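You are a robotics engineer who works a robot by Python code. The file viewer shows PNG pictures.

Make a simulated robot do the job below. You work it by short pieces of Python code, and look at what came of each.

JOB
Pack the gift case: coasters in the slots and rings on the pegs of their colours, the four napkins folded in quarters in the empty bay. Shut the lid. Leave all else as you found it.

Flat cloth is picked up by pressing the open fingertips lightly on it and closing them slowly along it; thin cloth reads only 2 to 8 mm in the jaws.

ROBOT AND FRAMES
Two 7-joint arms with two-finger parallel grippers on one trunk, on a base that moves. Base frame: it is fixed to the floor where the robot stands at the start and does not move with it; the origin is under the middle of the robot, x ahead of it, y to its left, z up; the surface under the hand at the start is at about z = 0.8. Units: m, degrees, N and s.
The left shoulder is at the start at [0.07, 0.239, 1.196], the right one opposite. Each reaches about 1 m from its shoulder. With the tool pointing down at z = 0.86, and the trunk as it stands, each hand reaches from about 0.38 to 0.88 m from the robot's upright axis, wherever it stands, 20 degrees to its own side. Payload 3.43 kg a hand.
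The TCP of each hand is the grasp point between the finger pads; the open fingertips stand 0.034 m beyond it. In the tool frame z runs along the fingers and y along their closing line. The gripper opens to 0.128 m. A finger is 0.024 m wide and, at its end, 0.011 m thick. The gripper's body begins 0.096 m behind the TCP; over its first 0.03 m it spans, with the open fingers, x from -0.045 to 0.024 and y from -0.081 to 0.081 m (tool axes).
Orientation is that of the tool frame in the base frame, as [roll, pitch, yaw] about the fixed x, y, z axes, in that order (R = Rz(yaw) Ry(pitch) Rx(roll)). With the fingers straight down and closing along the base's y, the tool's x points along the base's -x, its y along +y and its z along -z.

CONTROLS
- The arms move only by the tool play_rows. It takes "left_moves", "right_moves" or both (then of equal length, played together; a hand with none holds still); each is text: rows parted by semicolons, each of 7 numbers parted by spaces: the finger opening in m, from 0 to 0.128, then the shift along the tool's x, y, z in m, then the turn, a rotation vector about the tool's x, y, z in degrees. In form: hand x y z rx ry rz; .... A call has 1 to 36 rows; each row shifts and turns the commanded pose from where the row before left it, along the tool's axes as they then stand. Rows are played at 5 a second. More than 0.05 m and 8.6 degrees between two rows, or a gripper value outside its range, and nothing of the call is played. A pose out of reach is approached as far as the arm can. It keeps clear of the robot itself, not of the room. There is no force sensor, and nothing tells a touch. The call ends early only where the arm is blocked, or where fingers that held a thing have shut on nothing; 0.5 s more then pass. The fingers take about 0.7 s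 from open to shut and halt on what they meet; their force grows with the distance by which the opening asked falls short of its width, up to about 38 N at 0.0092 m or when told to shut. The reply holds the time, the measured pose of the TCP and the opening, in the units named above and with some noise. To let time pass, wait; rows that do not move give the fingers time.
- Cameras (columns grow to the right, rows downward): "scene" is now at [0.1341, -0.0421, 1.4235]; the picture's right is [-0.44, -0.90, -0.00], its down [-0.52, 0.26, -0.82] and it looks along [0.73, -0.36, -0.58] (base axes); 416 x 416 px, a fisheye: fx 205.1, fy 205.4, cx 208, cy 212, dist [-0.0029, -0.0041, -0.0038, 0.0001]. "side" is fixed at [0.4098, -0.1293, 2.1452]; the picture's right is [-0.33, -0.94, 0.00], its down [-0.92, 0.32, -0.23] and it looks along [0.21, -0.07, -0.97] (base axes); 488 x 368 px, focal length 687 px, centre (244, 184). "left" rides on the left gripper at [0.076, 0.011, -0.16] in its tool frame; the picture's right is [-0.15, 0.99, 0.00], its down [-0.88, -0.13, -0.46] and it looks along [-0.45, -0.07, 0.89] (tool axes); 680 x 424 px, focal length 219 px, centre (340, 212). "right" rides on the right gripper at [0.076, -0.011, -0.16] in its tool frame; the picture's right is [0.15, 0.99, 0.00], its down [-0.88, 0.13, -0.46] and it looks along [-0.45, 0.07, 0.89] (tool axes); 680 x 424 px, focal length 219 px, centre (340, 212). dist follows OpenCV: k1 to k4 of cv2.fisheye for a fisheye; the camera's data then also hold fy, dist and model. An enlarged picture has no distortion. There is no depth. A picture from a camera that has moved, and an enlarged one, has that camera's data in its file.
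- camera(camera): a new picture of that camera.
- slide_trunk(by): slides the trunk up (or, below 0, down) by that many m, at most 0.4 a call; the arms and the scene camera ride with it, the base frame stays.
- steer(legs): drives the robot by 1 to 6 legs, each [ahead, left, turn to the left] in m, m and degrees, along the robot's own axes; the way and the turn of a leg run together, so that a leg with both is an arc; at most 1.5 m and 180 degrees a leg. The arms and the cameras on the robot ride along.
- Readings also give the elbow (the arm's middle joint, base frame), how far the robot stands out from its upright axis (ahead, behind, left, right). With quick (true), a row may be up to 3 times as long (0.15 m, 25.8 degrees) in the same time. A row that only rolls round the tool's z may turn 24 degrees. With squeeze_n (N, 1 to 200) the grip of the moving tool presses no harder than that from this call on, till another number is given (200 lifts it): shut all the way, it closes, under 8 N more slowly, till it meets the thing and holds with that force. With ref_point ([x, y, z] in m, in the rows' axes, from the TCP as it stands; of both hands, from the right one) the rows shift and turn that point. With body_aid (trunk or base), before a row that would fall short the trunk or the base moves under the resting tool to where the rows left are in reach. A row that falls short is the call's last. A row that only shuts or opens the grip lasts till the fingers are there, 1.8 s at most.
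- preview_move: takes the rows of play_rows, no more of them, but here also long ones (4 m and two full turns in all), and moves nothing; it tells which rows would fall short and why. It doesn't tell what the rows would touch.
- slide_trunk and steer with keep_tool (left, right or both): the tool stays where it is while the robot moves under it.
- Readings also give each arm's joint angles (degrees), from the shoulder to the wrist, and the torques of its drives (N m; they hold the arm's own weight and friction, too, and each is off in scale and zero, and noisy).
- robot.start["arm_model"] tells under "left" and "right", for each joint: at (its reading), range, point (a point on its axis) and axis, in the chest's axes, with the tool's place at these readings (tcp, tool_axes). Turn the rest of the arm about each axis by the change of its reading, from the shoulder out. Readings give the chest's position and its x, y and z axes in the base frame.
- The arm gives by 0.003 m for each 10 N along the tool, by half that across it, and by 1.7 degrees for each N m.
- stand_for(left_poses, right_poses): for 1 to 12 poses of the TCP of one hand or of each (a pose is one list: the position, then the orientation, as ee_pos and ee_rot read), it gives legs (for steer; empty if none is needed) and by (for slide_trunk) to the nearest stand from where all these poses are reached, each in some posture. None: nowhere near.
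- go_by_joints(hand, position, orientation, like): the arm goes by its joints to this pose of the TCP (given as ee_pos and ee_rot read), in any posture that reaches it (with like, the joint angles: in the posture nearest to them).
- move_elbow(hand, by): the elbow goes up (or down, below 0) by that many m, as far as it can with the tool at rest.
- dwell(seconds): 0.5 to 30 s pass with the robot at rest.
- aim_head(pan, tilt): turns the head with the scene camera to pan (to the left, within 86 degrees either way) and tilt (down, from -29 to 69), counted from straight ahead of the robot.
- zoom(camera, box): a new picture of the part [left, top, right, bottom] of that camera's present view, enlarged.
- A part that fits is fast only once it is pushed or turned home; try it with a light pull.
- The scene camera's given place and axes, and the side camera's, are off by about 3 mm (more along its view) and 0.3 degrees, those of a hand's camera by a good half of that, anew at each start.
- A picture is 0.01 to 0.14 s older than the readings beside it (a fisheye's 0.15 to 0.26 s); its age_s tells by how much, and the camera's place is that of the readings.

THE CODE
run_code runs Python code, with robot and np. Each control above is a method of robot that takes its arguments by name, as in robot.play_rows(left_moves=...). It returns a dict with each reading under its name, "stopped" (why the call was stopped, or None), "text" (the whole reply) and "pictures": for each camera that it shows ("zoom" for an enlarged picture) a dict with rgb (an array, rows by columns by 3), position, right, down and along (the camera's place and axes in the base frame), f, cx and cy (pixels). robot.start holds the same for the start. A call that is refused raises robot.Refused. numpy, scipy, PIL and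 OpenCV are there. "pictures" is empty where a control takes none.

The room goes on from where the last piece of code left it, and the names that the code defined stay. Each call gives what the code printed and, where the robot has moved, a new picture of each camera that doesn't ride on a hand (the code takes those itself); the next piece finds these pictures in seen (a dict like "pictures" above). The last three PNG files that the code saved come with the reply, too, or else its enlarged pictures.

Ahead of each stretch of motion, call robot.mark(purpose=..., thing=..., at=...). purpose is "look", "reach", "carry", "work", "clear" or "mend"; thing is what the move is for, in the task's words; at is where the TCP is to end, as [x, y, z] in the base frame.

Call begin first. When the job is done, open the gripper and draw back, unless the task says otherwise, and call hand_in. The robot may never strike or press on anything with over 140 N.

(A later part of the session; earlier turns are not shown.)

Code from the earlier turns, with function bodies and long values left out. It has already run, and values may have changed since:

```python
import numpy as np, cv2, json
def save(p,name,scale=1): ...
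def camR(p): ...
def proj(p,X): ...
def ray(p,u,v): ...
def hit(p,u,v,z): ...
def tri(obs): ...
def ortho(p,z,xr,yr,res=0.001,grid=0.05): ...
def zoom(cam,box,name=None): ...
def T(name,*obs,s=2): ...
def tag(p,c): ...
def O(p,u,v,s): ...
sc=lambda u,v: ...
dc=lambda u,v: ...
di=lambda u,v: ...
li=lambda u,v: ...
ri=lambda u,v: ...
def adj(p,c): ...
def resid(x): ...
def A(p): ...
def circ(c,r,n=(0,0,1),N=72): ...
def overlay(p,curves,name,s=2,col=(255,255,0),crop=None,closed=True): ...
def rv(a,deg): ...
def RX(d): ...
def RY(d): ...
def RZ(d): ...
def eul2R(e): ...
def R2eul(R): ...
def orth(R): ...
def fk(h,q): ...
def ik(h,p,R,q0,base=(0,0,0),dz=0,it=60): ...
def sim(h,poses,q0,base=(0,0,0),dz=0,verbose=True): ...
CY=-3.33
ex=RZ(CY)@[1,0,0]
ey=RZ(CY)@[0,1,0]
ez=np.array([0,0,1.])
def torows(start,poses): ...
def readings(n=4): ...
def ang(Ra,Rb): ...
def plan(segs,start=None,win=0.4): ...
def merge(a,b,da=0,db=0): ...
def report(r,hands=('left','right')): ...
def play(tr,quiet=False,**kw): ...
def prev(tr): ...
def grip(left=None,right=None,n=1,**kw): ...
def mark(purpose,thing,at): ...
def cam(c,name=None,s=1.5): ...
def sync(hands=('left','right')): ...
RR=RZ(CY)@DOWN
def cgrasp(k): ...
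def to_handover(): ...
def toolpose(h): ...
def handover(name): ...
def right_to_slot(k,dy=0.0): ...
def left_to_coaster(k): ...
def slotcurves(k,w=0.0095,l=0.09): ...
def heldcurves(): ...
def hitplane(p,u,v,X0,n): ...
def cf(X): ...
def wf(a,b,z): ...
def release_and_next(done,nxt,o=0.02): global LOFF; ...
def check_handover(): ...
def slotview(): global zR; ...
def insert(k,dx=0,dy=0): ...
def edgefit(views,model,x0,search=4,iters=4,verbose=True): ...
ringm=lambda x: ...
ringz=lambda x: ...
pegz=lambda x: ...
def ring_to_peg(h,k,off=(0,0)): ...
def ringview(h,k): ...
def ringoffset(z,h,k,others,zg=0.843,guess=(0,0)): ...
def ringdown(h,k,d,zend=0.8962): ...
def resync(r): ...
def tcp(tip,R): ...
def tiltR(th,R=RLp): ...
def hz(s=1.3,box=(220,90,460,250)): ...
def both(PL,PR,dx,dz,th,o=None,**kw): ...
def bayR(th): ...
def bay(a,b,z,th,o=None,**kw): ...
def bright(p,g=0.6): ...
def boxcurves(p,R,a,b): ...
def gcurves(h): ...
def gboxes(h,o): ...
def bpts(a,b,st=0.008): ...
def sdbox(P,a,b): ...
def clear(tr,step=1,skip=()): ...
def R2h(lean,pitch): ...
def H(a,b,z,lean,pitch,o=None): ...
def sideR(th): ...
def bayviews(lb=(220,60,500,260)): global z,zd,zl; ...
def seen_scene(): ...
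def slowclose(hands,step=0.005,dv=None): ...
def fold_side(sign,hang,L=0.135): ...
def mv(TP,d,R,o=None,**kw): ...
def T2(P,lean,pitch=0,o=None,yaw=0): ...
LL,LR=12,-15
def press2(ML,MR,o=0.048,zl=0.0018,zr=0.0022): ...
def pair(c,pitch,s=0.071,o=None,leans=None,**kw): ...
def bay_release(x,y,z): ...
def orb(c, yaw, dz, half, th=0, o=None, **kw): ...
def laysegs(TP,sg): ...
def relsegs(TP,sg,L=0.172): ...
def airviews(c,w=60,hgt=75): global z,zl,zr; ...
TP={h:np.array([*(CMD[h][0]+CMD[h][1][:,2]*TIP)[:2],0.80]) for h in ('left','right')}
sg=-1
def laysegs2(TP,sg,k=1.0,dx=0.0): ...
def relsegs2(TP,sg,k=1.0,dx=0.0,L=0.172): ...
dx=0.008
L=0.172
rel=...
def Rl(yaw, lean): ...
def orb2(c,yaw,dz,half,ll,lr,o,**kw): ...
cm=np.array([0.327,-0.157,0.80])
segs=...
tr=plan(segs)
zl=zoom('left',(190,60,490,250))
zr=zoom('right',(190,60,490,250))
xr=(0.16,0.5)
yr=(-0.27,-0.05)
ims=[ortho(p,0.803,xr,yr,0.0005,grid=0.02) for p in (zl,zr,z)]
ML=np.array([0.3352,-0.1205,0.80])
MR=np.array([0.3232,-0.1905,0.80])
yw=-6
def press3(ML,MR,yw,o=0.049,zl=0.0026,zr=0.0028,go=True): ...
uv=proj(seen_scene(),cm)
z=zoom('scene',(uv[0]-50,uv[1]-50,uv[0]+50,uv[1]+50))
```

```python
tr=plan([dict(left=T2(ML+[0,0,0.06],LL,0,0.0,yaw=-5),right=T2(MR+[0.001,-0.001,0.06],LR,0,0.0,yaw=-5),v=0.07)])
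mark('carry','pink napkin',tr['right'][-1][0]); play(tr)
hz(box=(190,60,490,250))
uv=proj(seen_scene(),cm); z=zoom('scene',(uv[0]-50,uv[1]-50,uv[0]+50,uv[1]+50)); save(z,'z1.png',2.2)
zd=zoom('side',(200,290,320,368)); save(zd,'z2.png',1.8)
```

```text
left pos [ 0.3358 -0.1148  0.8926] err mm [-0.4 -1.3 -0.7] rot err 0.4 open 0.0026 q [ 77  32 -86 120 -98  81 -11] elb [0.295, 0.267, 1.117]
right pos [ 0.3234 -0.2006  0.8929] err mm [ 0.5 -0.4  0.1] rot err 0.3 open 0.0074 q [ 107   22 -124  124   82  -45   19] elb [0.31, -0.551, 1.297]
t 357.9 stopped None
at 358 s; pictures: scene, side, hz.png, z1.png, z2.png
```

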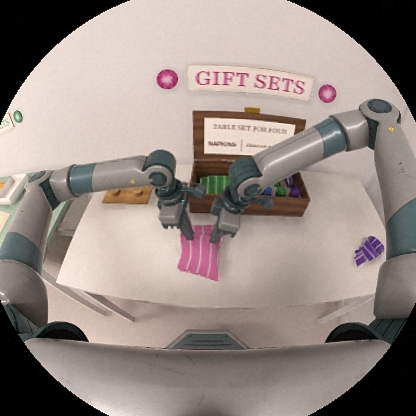

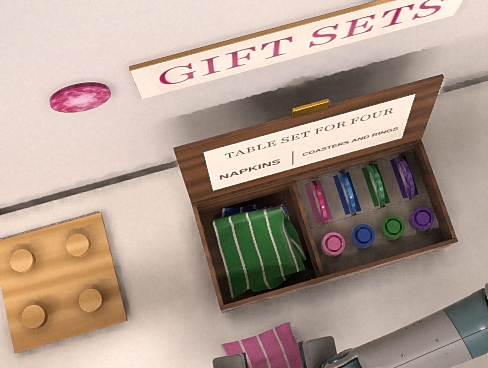

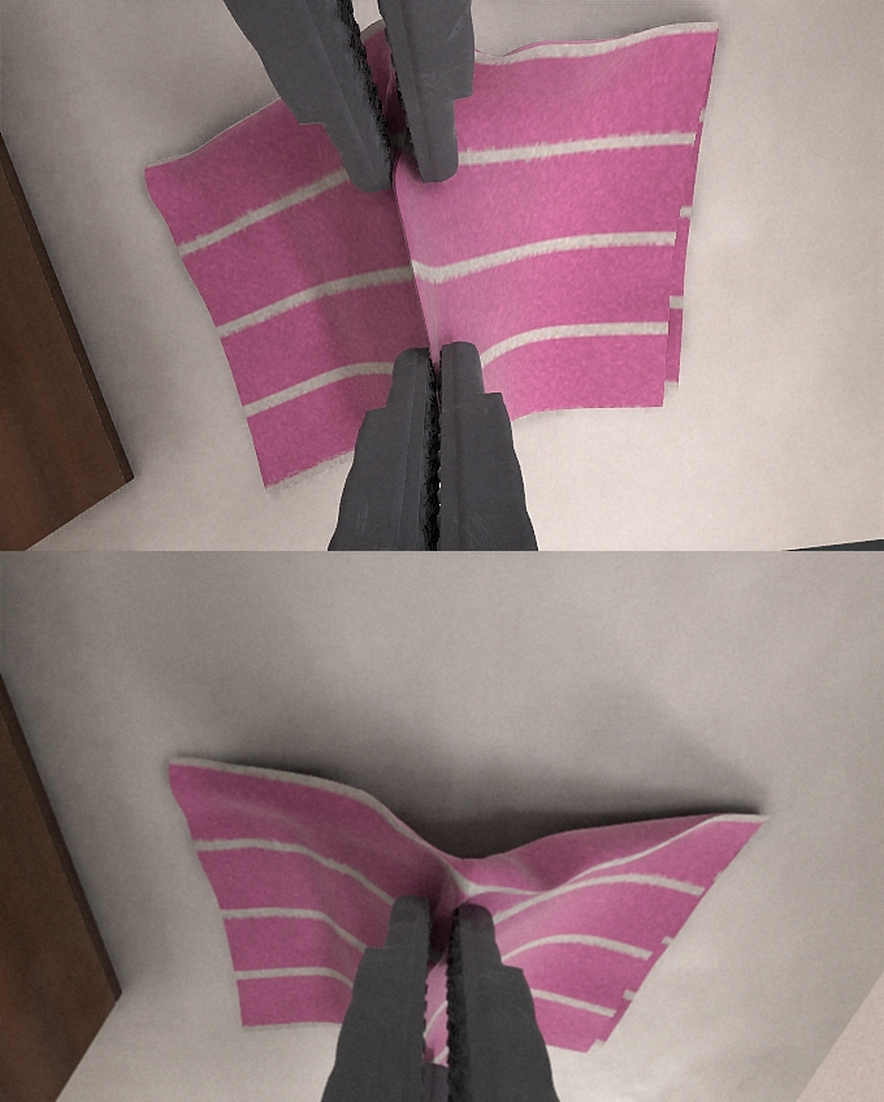

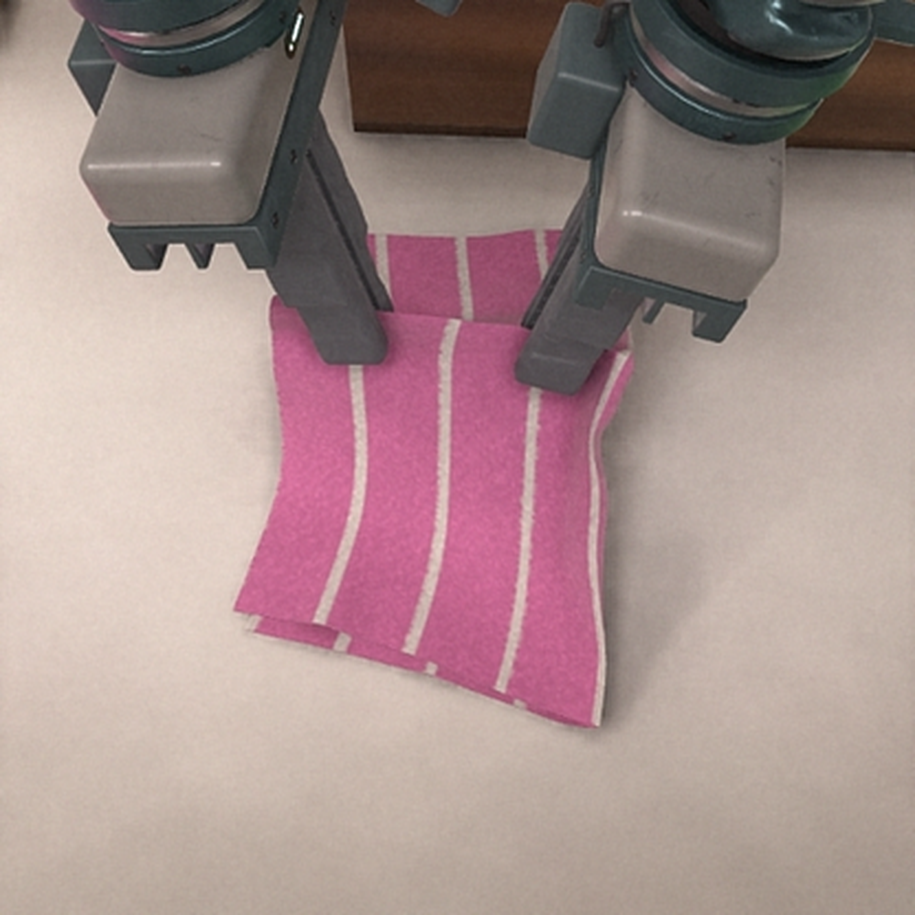

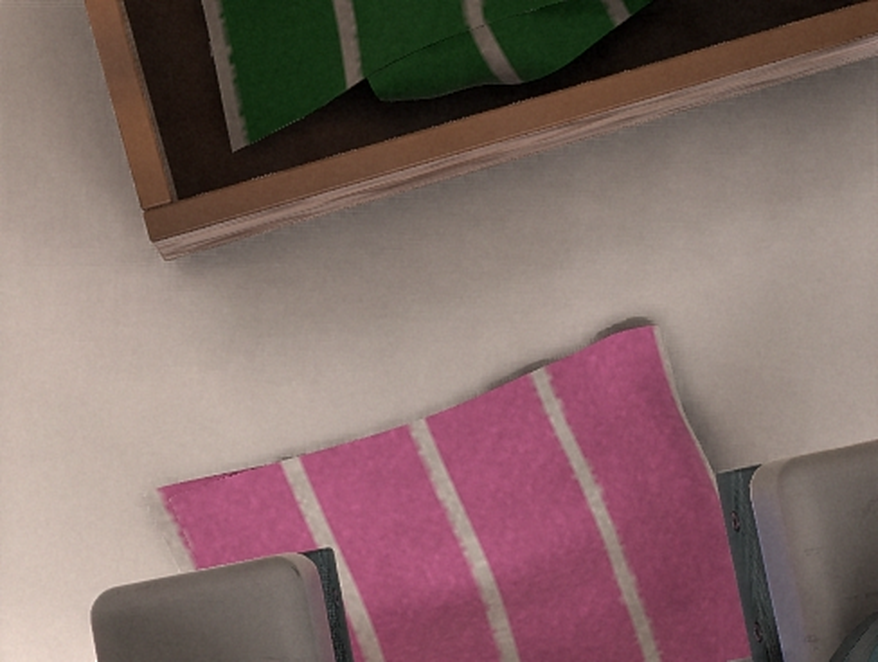

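```python
zd=zoom('side',(185,175,335,320)); save(bright(zd,0.7),'z2.png',2.2)
c=proj(seen_scene(),wf(0.1,0.35,0.86)); z=zoom('scene',(c[0]-32,c[1]-32,c[0]+32,c[1]+32)); save(bright(z,0.8),'z1.png',2)
tag(zd,'side'); im=ortho(A(zd),0.83,(0.46,0.70),(-0.33,-0.10),0.0003,grid=0.02); save(bright(im,0.7),'o.png')
```

```text
Traceback (most recent call last):
  File "code115", line 3, in <module>
    tag(zd,'side'); im=ortho(A(zd),0.83,(0.46,0.70),(-0.33,-0.10),0.0003,grid=0.02); save(bright(im,0.7),'o.png')
                                                                                          ~~~~~~^^^^^^^^
  File "code59", line 3, in bright
    q=dict(p); q['rgb']=(255*(p['rgb']/255.)**g).astype(np.uint8); return q
ValueError: dictionary update sequence element #0 has length 767; 2 is required
at 358 s; pictures: z2.png, z1.png
```

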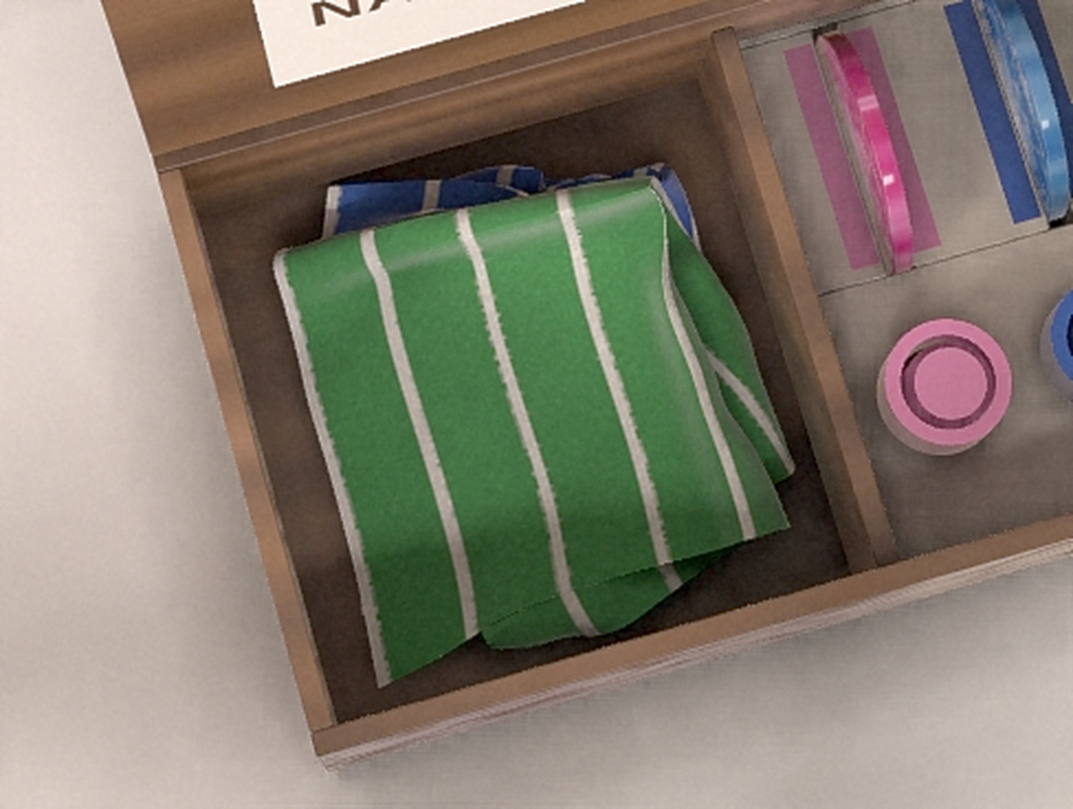

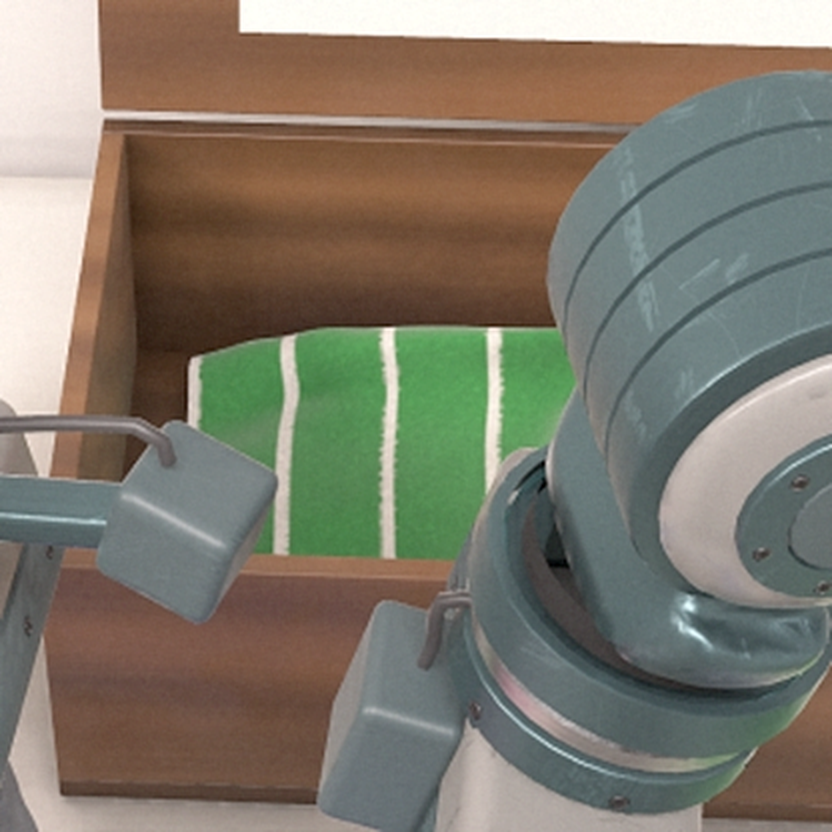

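```python
cm2=(ML+MR)/2
segs=[pair(cm2+[0.003,0,0.17],0,v=0.12),pair(np.array([0.40,-0.18,1.06]),0,v=0.14),pair(wf(0.07,0.348,1.06),0,v=0.12),pair(wf(0.085,0.348,1.0),0,v=0.09)]
tr=plan(segs); prev(tr); clear(tr)
mark('carry','pink napkin',tr['right'][-1][0]); play(tr)
bayviews()
```

```text
21 rows; every row is in reach
clearance mm: [('hands', 19, 'cam/block', 20)]
left pos [ 0.5639 -0.1756  1.032 ] err mm [-0.4 -1.7 -1.3] rot err 0.2 open 0.0026 q [ 91  13 -80  68 -86  90 -37] elb [0.347, 0.13, 1.21]
right pos [ 0.5599 -0.2613  1.0331] err mm [ 0.7 -0.7  0.3] rot err 0.2 open 0.0074 q [ 108   23 -111   77  119  -69  -41] elb [0.306, -0.553, 1.308]
t 363.3 stopped None
at 364 s; pictures: scene, side, l.png, z1.png, z2.png
```

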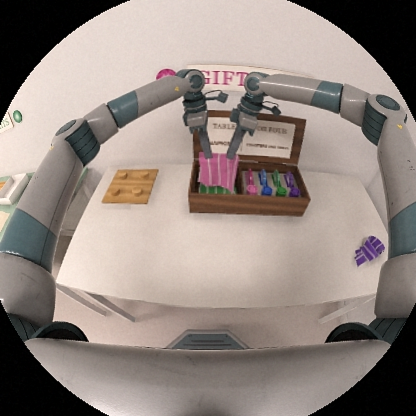

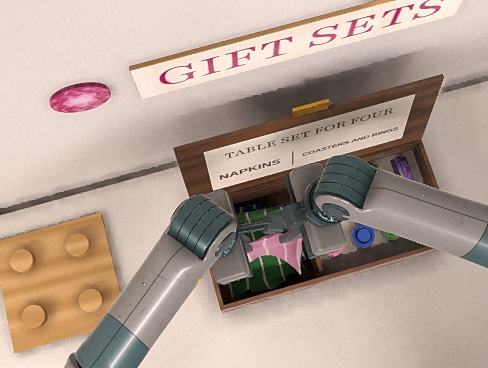

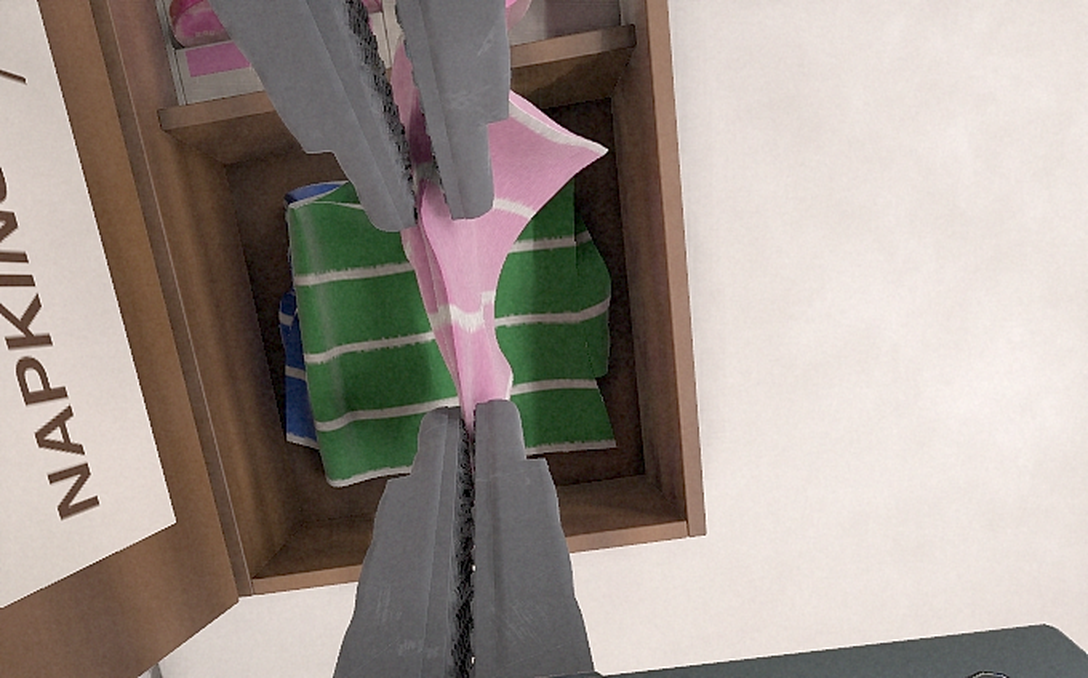

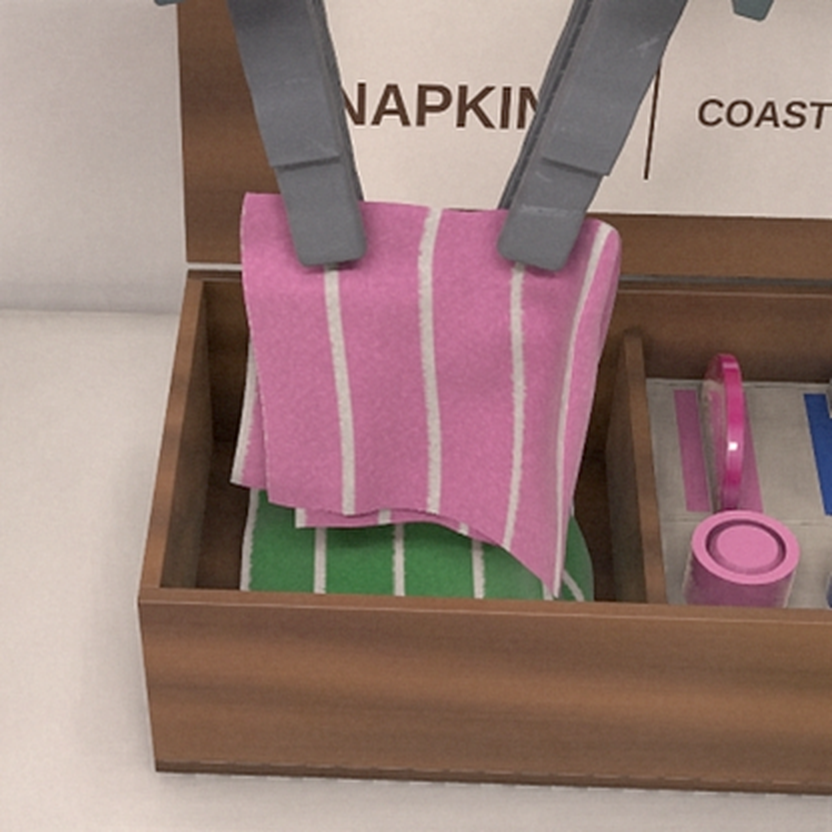

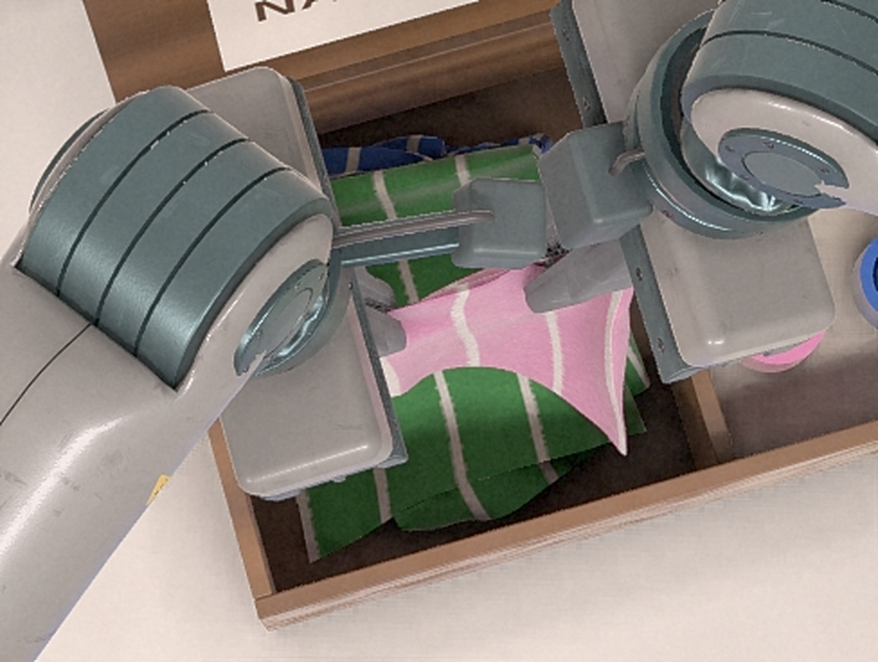

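```python
zr=zoom('right',(250,100,430,230)); save(bright(zr,0.7),'r.png',1.6)
tag(zd,'side')
print('flare',cf(tri([(zl,607/1.6,151/1.6),(z,556/2,597/2),(A(zd),624/1.8,456/1.8)])[0]))
print('s3',cf(tri([(zl,532/1.6,213/1.6),(z,507/2,548/2),(A(zd),560/1.8,393/1.8)])[0]))
print('s2',cf(tri([(zl,495/1.6,298/1.6),(z,434/2,512/2),(A(zd),475/1.8,366/1.8)])[0]))
```

```text
flare [0.02236993 0.29452017 0.88380844]
s3 [0.05400452 0.31197675 0.87862465]
s2 [0.0736981  0.34188551 0.8784308 ]
at 364 s; pictures: r.png
```

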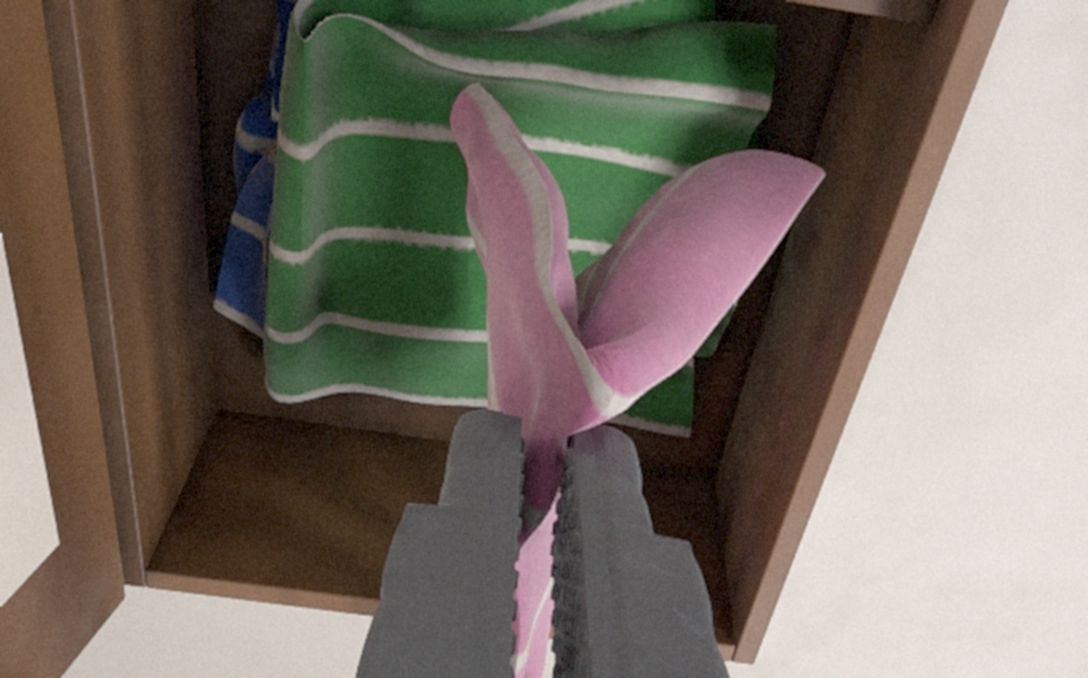

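```python
s=1.6
for nm,o in [('FL',[(zl,615/s,447/s),(zr,689/s,435/s),(A(zd),313/1.8,560/1.8)]),('s3 front',[(zl,577/s,240/s),(zr,741/s,178/s)]),('s4 front',[(zl,575/s,180/s),(zr,771/s,104/s)]),('far L',[(zl,333/s,485/s),(zr,275/s,400/s)]),('far s2',[(zl,308/s,359/s),(zr,285/s,259/s)]),('far s3',[(zl,298/s,281/s),(zr,295/s,152/s)])]:
    X,res=tri(o); print(nm,np.round(cf(X),3),res)
print('farcorner ray at z .875',cf(hit(zr,476/s,86/s,0.875)), 'flare',cf(hit(zr,822/s,173/s,0.884)))
```

```text
FL [0.022 0.425 0.812] [0.001  0.0002 0.001 ]
s3 front [0.031 0.321 0.827] [0.0008 0.0008]
s4 front [0.03  0.296 0.835] [0.0009 0.0009]
far L [0.171 0.421 0.831] [0.0005 0.0005]
far s2 [0.164 0.356 0.852] [0.0009 0.0009]
far s3 [0.16  0.322 0.856] [0.0011 0.0011]
farcorner ray at z .875 [0.11010097 0.28948962 0.875     ] flare [0.02194099 0.2941482  0.884     ]
at 364 s; pictures: none, as the robot has not moved
```

```python
Y=0.348
segs=[pair(wf(0.07,Y,0.982),1,v=0.07),pair(wf(0.03,Y,0.976),2,v=0.07),pair(wf(0.03,Y,0.958),2,v=0.06),pair(wf(0.07,Y,0.94),2,v=0.07),pair(wf(0.11,Y,0.90),2,v=0.07),pair(wf(0.147,Y,0.862),2,v=0.07)]
tr=plan(segs); prev(tr); clear(tr)
play(tr)
bayviews(); zr=zoom('right',(220,80,480,250)); save(bright(zr,0.7),'z2.png',1.6)
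```

```text
20 rows; every row is in reach
clearance mm: [(('right', 'lid'), 15, 'body', 19), (('left', 'lid'), 16, 'body', 19), ('hands', 19, 'cam/block', 1)]
left pos [ 0.6245 -0.1791  0.8941] err mm [-0.5 -1.7 -1.1] rot err 0.5 open 0.0026 q [ 82   6 -83  49 -92  80 -51] elb [0.348, 0.078, 1.14]
right pos [ 0.6207 -0.2644  0.8951] err mm [ 0.7 -0.2  0.3] rot err 0.0 open 0.0074 q [  94   17 -112   61  115  -62  -51] elb [0.334, -0.511, 1.213]
t 368.0 stopped None
at 368 s; pictures: scene, side, l.png, z1.png, z2.png
```

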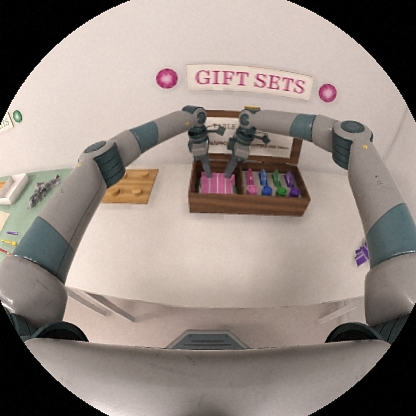

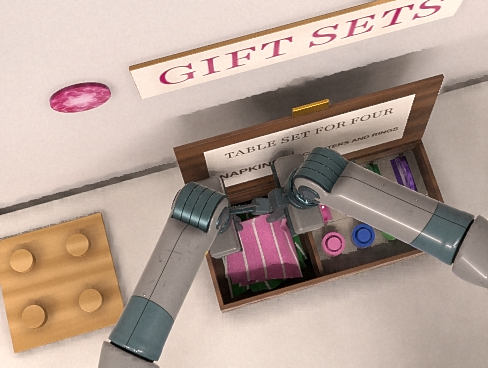

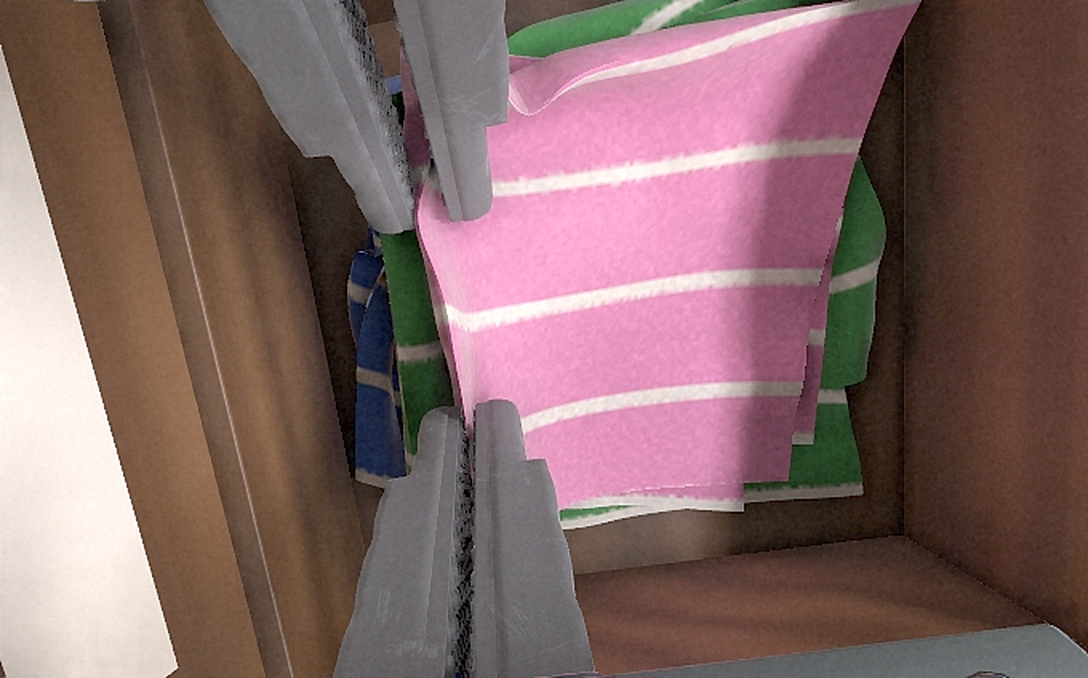

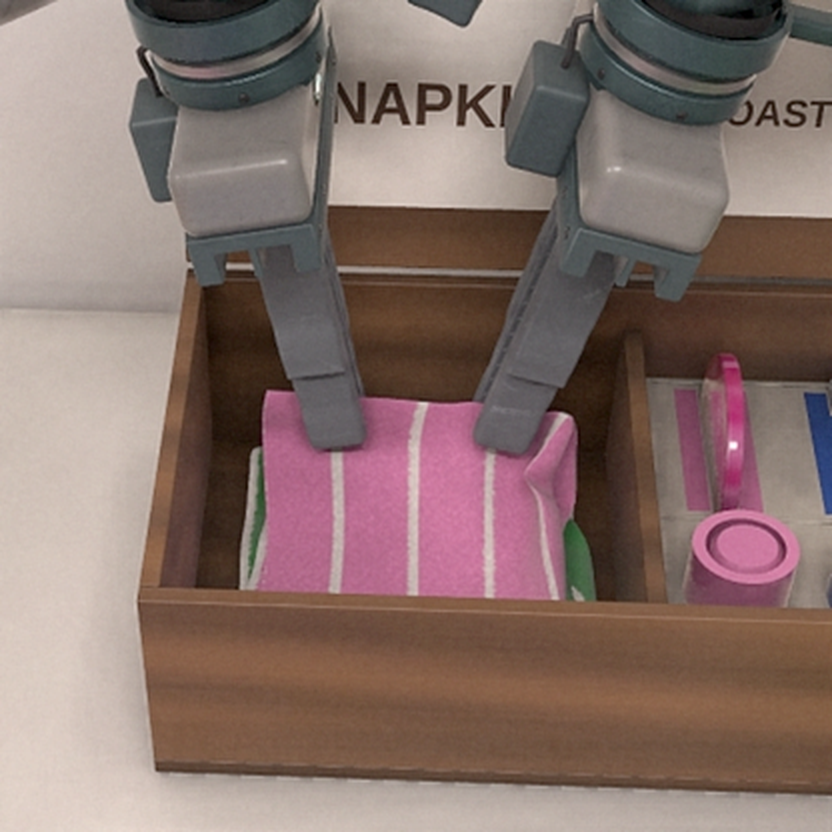

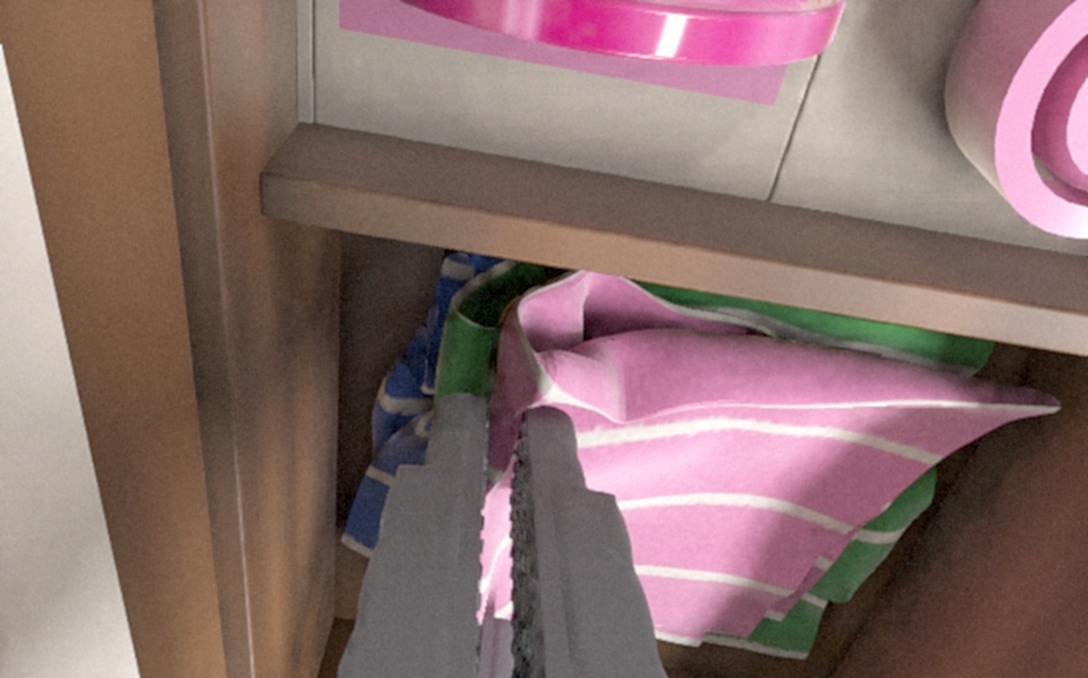

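```python
ps=seen_scene(); uv=proj(ps,np.array([0.27,-0.8,0.82])); print(uv)
zp=zoom('scene',(uv[0]-26,uv[1]-26,uv[0]+26,uv[1]+26)); save(bright(zp,0.7),'z1.png',2.2)
zd=zoom('side',(185,175,335,320)); save(bright(zd,0.7),'z2.png',2)
```

```text
[365.83169256 248.95738763]
at 368 s; pictures: z1.png, z2.png
```

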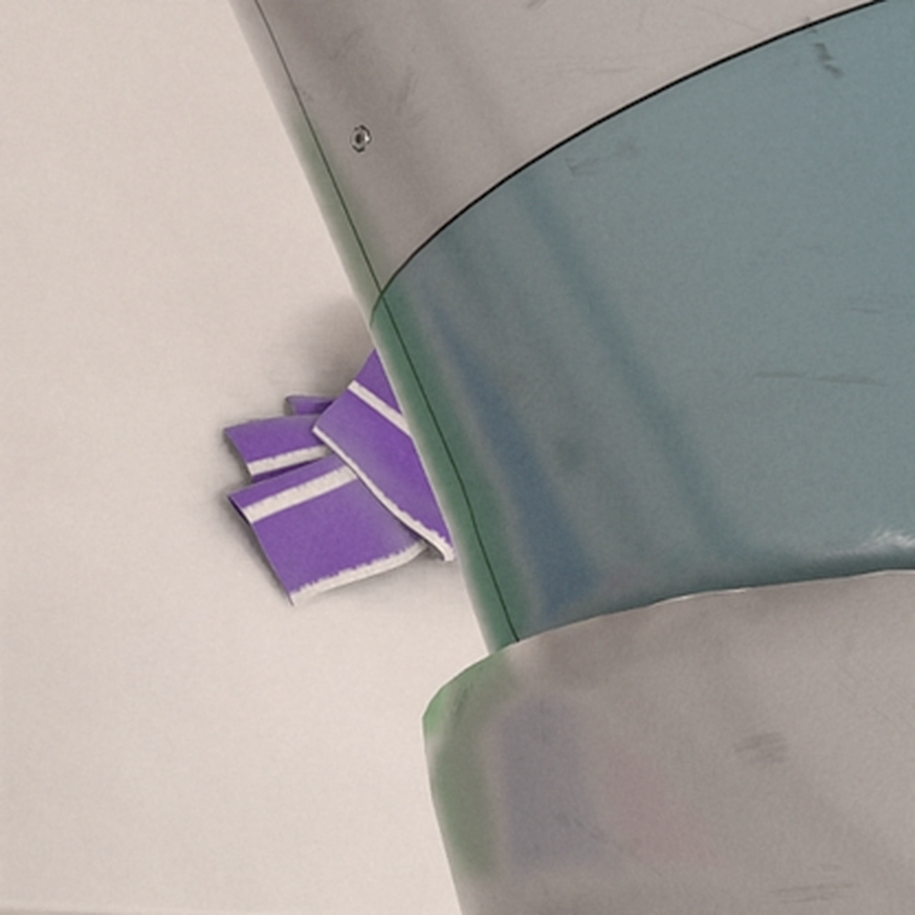

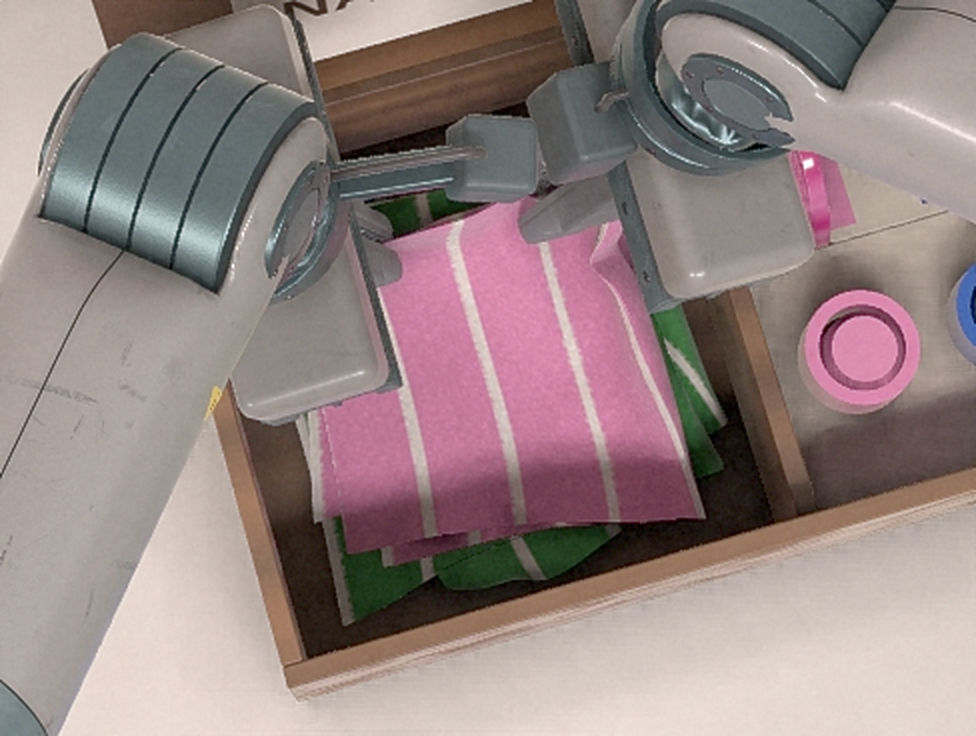

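```python
for nm,a,zz in [('botcorner',(294,604),0.802),('botband',(422,548),0.803),('pleat1',(229,496),0.806),('pleat2',(224,429),0.806),('topcorner',(314,429),0.82),('topband',(447,559),0.81),('topstripe1',(351,384),0.82)]:
    print(nm,np.round(hit(zp,a[0]/2.2,a[1]/2.2,zz),3))
rel=bay_release(0.147,0.348,0.862)
rel[-1]=pair(wf(0.125,0.348,0.95),10,o=0.03,v=0.15)
segs=rel+[dict(left=T2(np.array([0.50,-0.15,1.0]),10,3,0.04),right=T2(np.array([0.48,-0.36,1.01]),-10,3,0.04,yaw=-10),v=0.22),
          dict(left=T2(np.array([0.40,-0.10,1.0]),10,0,0.04),right=T2(np.array([0.33,-0.62,0.98]),-3,0,0.04,yaw=-30)),
          dict(right=T2(np.array([0.27,-0.76,0.92]),0,0,0.04,yaw=-40),v=0.2)]
tr=plan(segs); prev(tr); clear(tr)
```

```text
botcorner [ 0.205 -0.736  0.802]
botband [ 0.226 -0.799  0.803]
pleat1 [ 0.247 -0.733  0.806]
pleat2 [ 0.275 -0.747  0.806]
topcorner [ 0.268 -0.77   0.82 ]
topband [ 0.218 -0.798  0.81 ]
topstripe1 [ 0.288 -0.797  0.82 ]
26 rows; every row is in reach
clearance mm: [(('right', 'back'), 9, 'tip', 6), (('left', 'back'), 10, 'tip', 6), (('right', 'lid'), 13, 'body', 3), (('left', 'lid'), 14, 'body', 3), ('hands', 19, 'cam/block', 4)]
at 368 s; pictures: scene, side
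```

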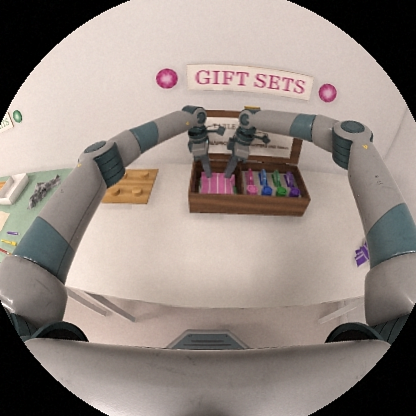

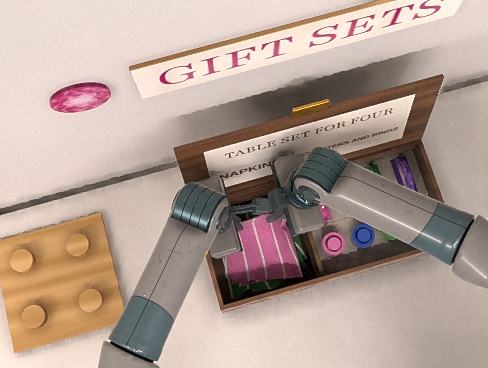

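```python
trA=plan(rel+[dict(left=T2(np.array([0.50,-0.15,1.0]),10,3,0.04),right=T2(np.array([0.48,-0.36,1.01]),-10,3,0.04,yaw=-3),v=0.22),
          dict(left=T2(np.array([0.40,-0.10,1.0]),10,0,0.04),right=T2(np.array([0.33,-0.60,0.98]),-3,0,0.04,yaw=-10)),
          dict(right=T2(np.array([0.27,-0.715,0.915]),0,0,0.04,yaw=-15),v=0.2)])
prev(trA); clear(trA)
n=10
mark('clear','pink napkin',trA['right'][n-1][0]); play({h:L[:n] for h,L in trA.items()},quiet=True)
mark('reach','purple napkin',trA['right'][-1][0]); play({h:L[n:] for h,L in trA.items()})
pr=cam('right'); uv=proj(pr,np.array([0.27,-0.8,0.81])); zr=zoom('right',(uv[0]-90,uv[1]-70,uv[0]+90,uv[1]+70)); save(bright(zr,0.7),'r.png',1.9)
ps=seen_scene(); uv=proj(ps,np.array([0.27,-0.8,0.82])); zp=zoom('scene',(uv[0]-24,uv[1]-24,uv[0]+24,uv[1]+24)); save(bright(zp,0.7),'z1.png',2.2)
zd=zoom('side',(185,175,335,320)); save(bright(zd,0.7),'z2.png',2)
```

```text
25 rows; every row is in reach
clearance mm: [(('right', 'back'), 9, 'tip', 6), (('left', 'back'), 10, 'tip', 6), (('right', 'lid'), 13, 'body', 3), (('left', 'lid'), 14, 'body', 3), ('hands', 19, 'cam/block', 4)]
left pos [ 0.3997 -0.0962  1.0335] err mm [-0.6 -2.1  0. ] rot err 0.1 open 0.04 q [ 92  32 -81 110 -83  90 -14] elb [0.304, 0.266, 1.212]
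right pos [ 0.2696 -0.7159  0.9487] err mm [-0.4 -0.9 -0.3] rot err 0.3 open 0.04 q [ 120   89 -121  117   90  -88  -45] elb [-0.05, -0.837, 1.197]
t 374.3 stopped None
at 374 s; pictures: scene, side, r.png, z1.png, z2.png
```

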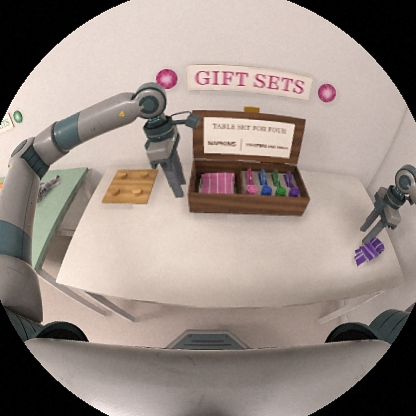

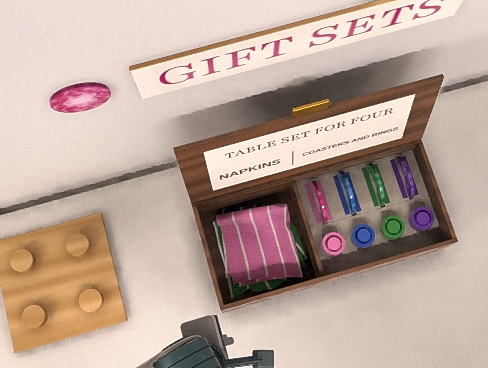

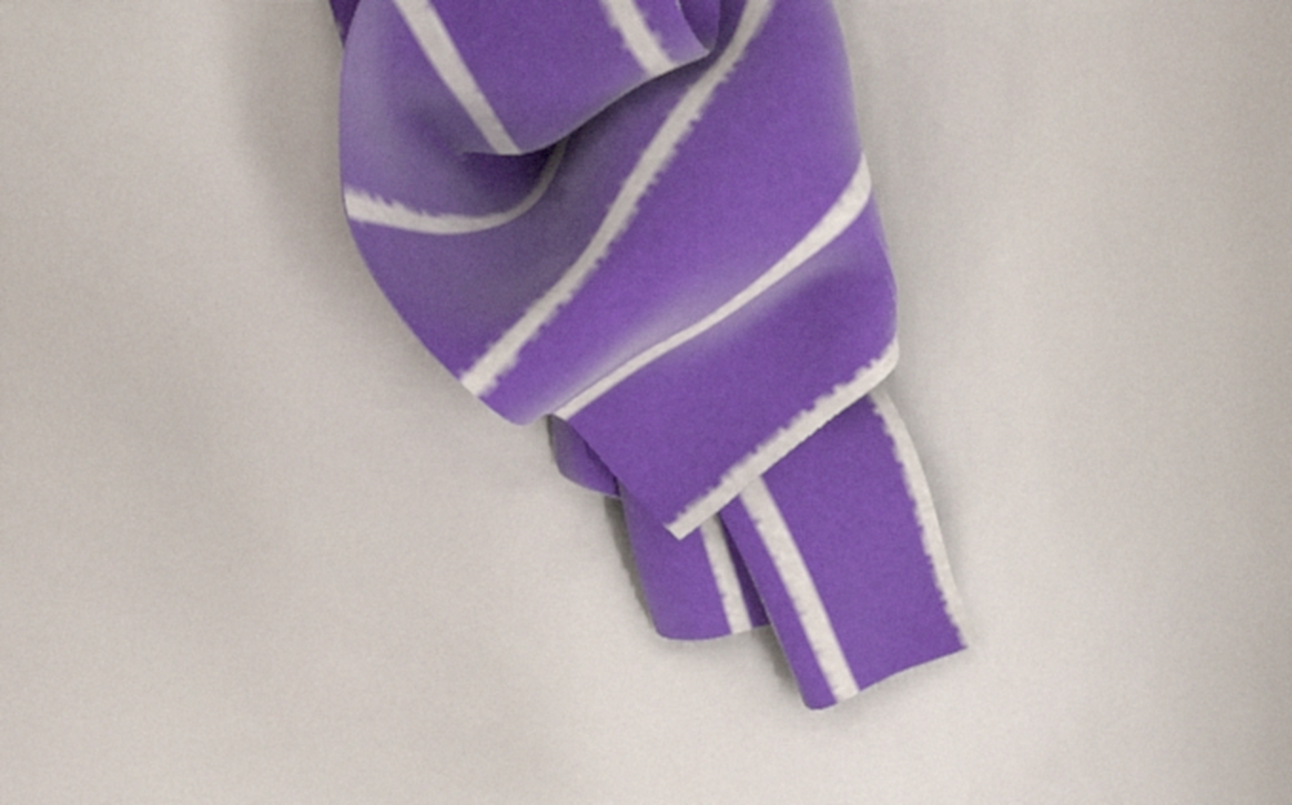

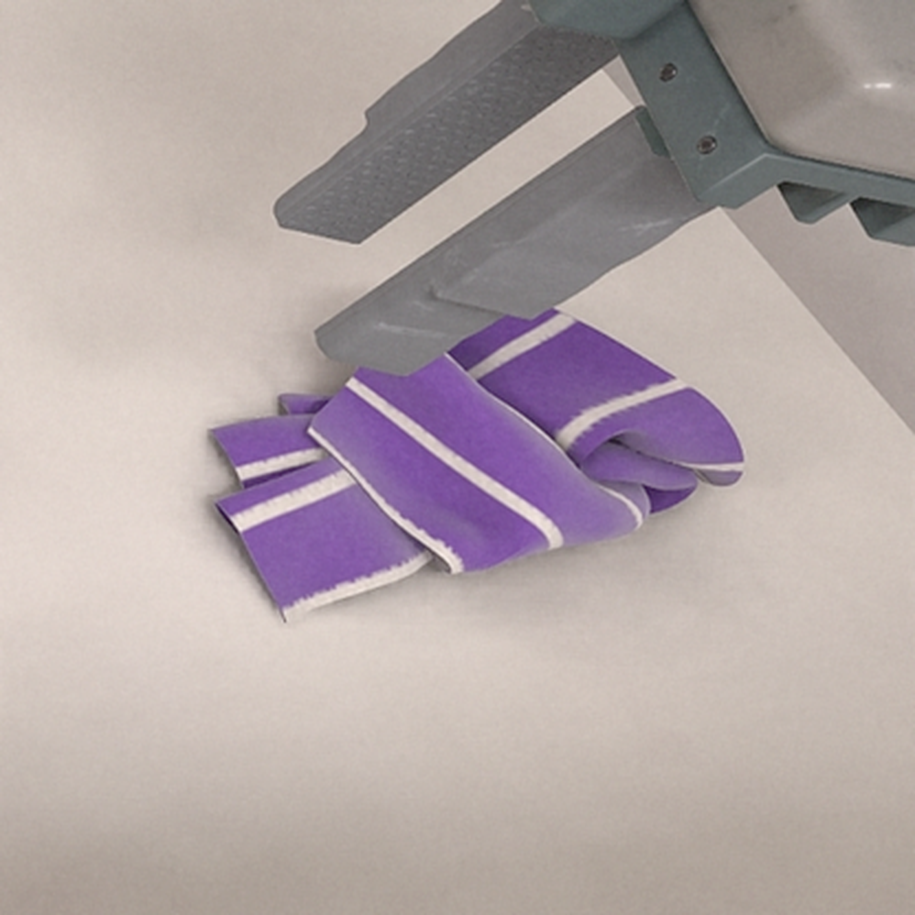

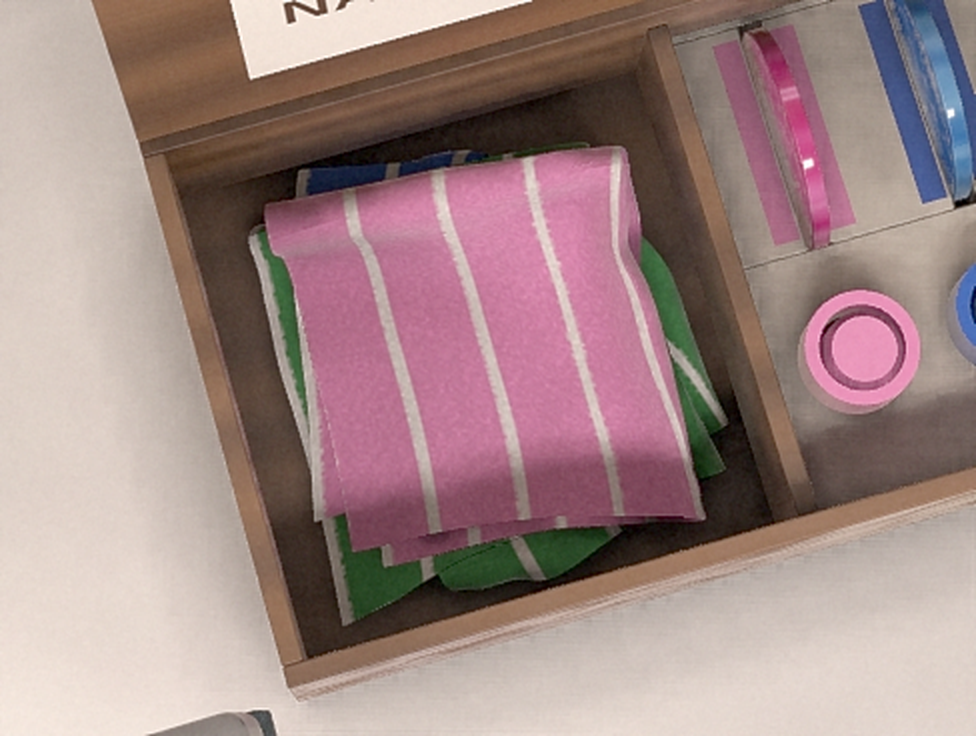

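```python
s=1.9;s1=2.2
for nm,a,b in [('top',(679,539),(308,432)),('bot',(968,648),(284,623)),('pleat1',(812,709),(215,503)),('pleat2',(660,637),(209,430)),('topfold',(895,360),(455,573)),('tops1',(556,416),(347,383)),('s1fold',(865,170),(558,547))]:
    X,res=tri([(zr,a[0]/s,a[1]/s),(zp,b[0]/s1,b[1]/s1)]); print(nm,np.round(X,4),res)
uv=proj(pr,np.array([0.27,-0.83,0.81])); print(uv); zr2=zoom('right',(uv[0]-130,max(uv[1]-95,0),uv[0]+130,uv[1]+95)); save(bright(zr2,0.7),'r.png',1.9)
save(ortho(bright(zr2,0.7),0.815,(0.17,0.37),(-0.93,-0.70),0.00025,grid=0.02),'o.png')
```

```text
top [ 0.2691 -0.7736  0.8157] [0.0006 0.0006]
bot [ 0.2061 -0.7383  0.7974] [0.0007 0.0007]
pleat1 [ 0.2457 -0.7318  0.8065] [0.0007 0.0007]
pleat2 [ 0.278  -0.7527  0.7999] [0.0006 0.0006]
topfold [ 0.2186 -0.7993  0.8086] [0.0001 0.0001]
tops1 [ 0.2894 -0.8008  0.8154] [0.0003 0.0003]
s1fold [ 0.2227 -0.8305  0.8194] [0.0005 0.0005]
[322.50468398  64.4946454 ]
at 374 s; pictures: r.png, o.png
```

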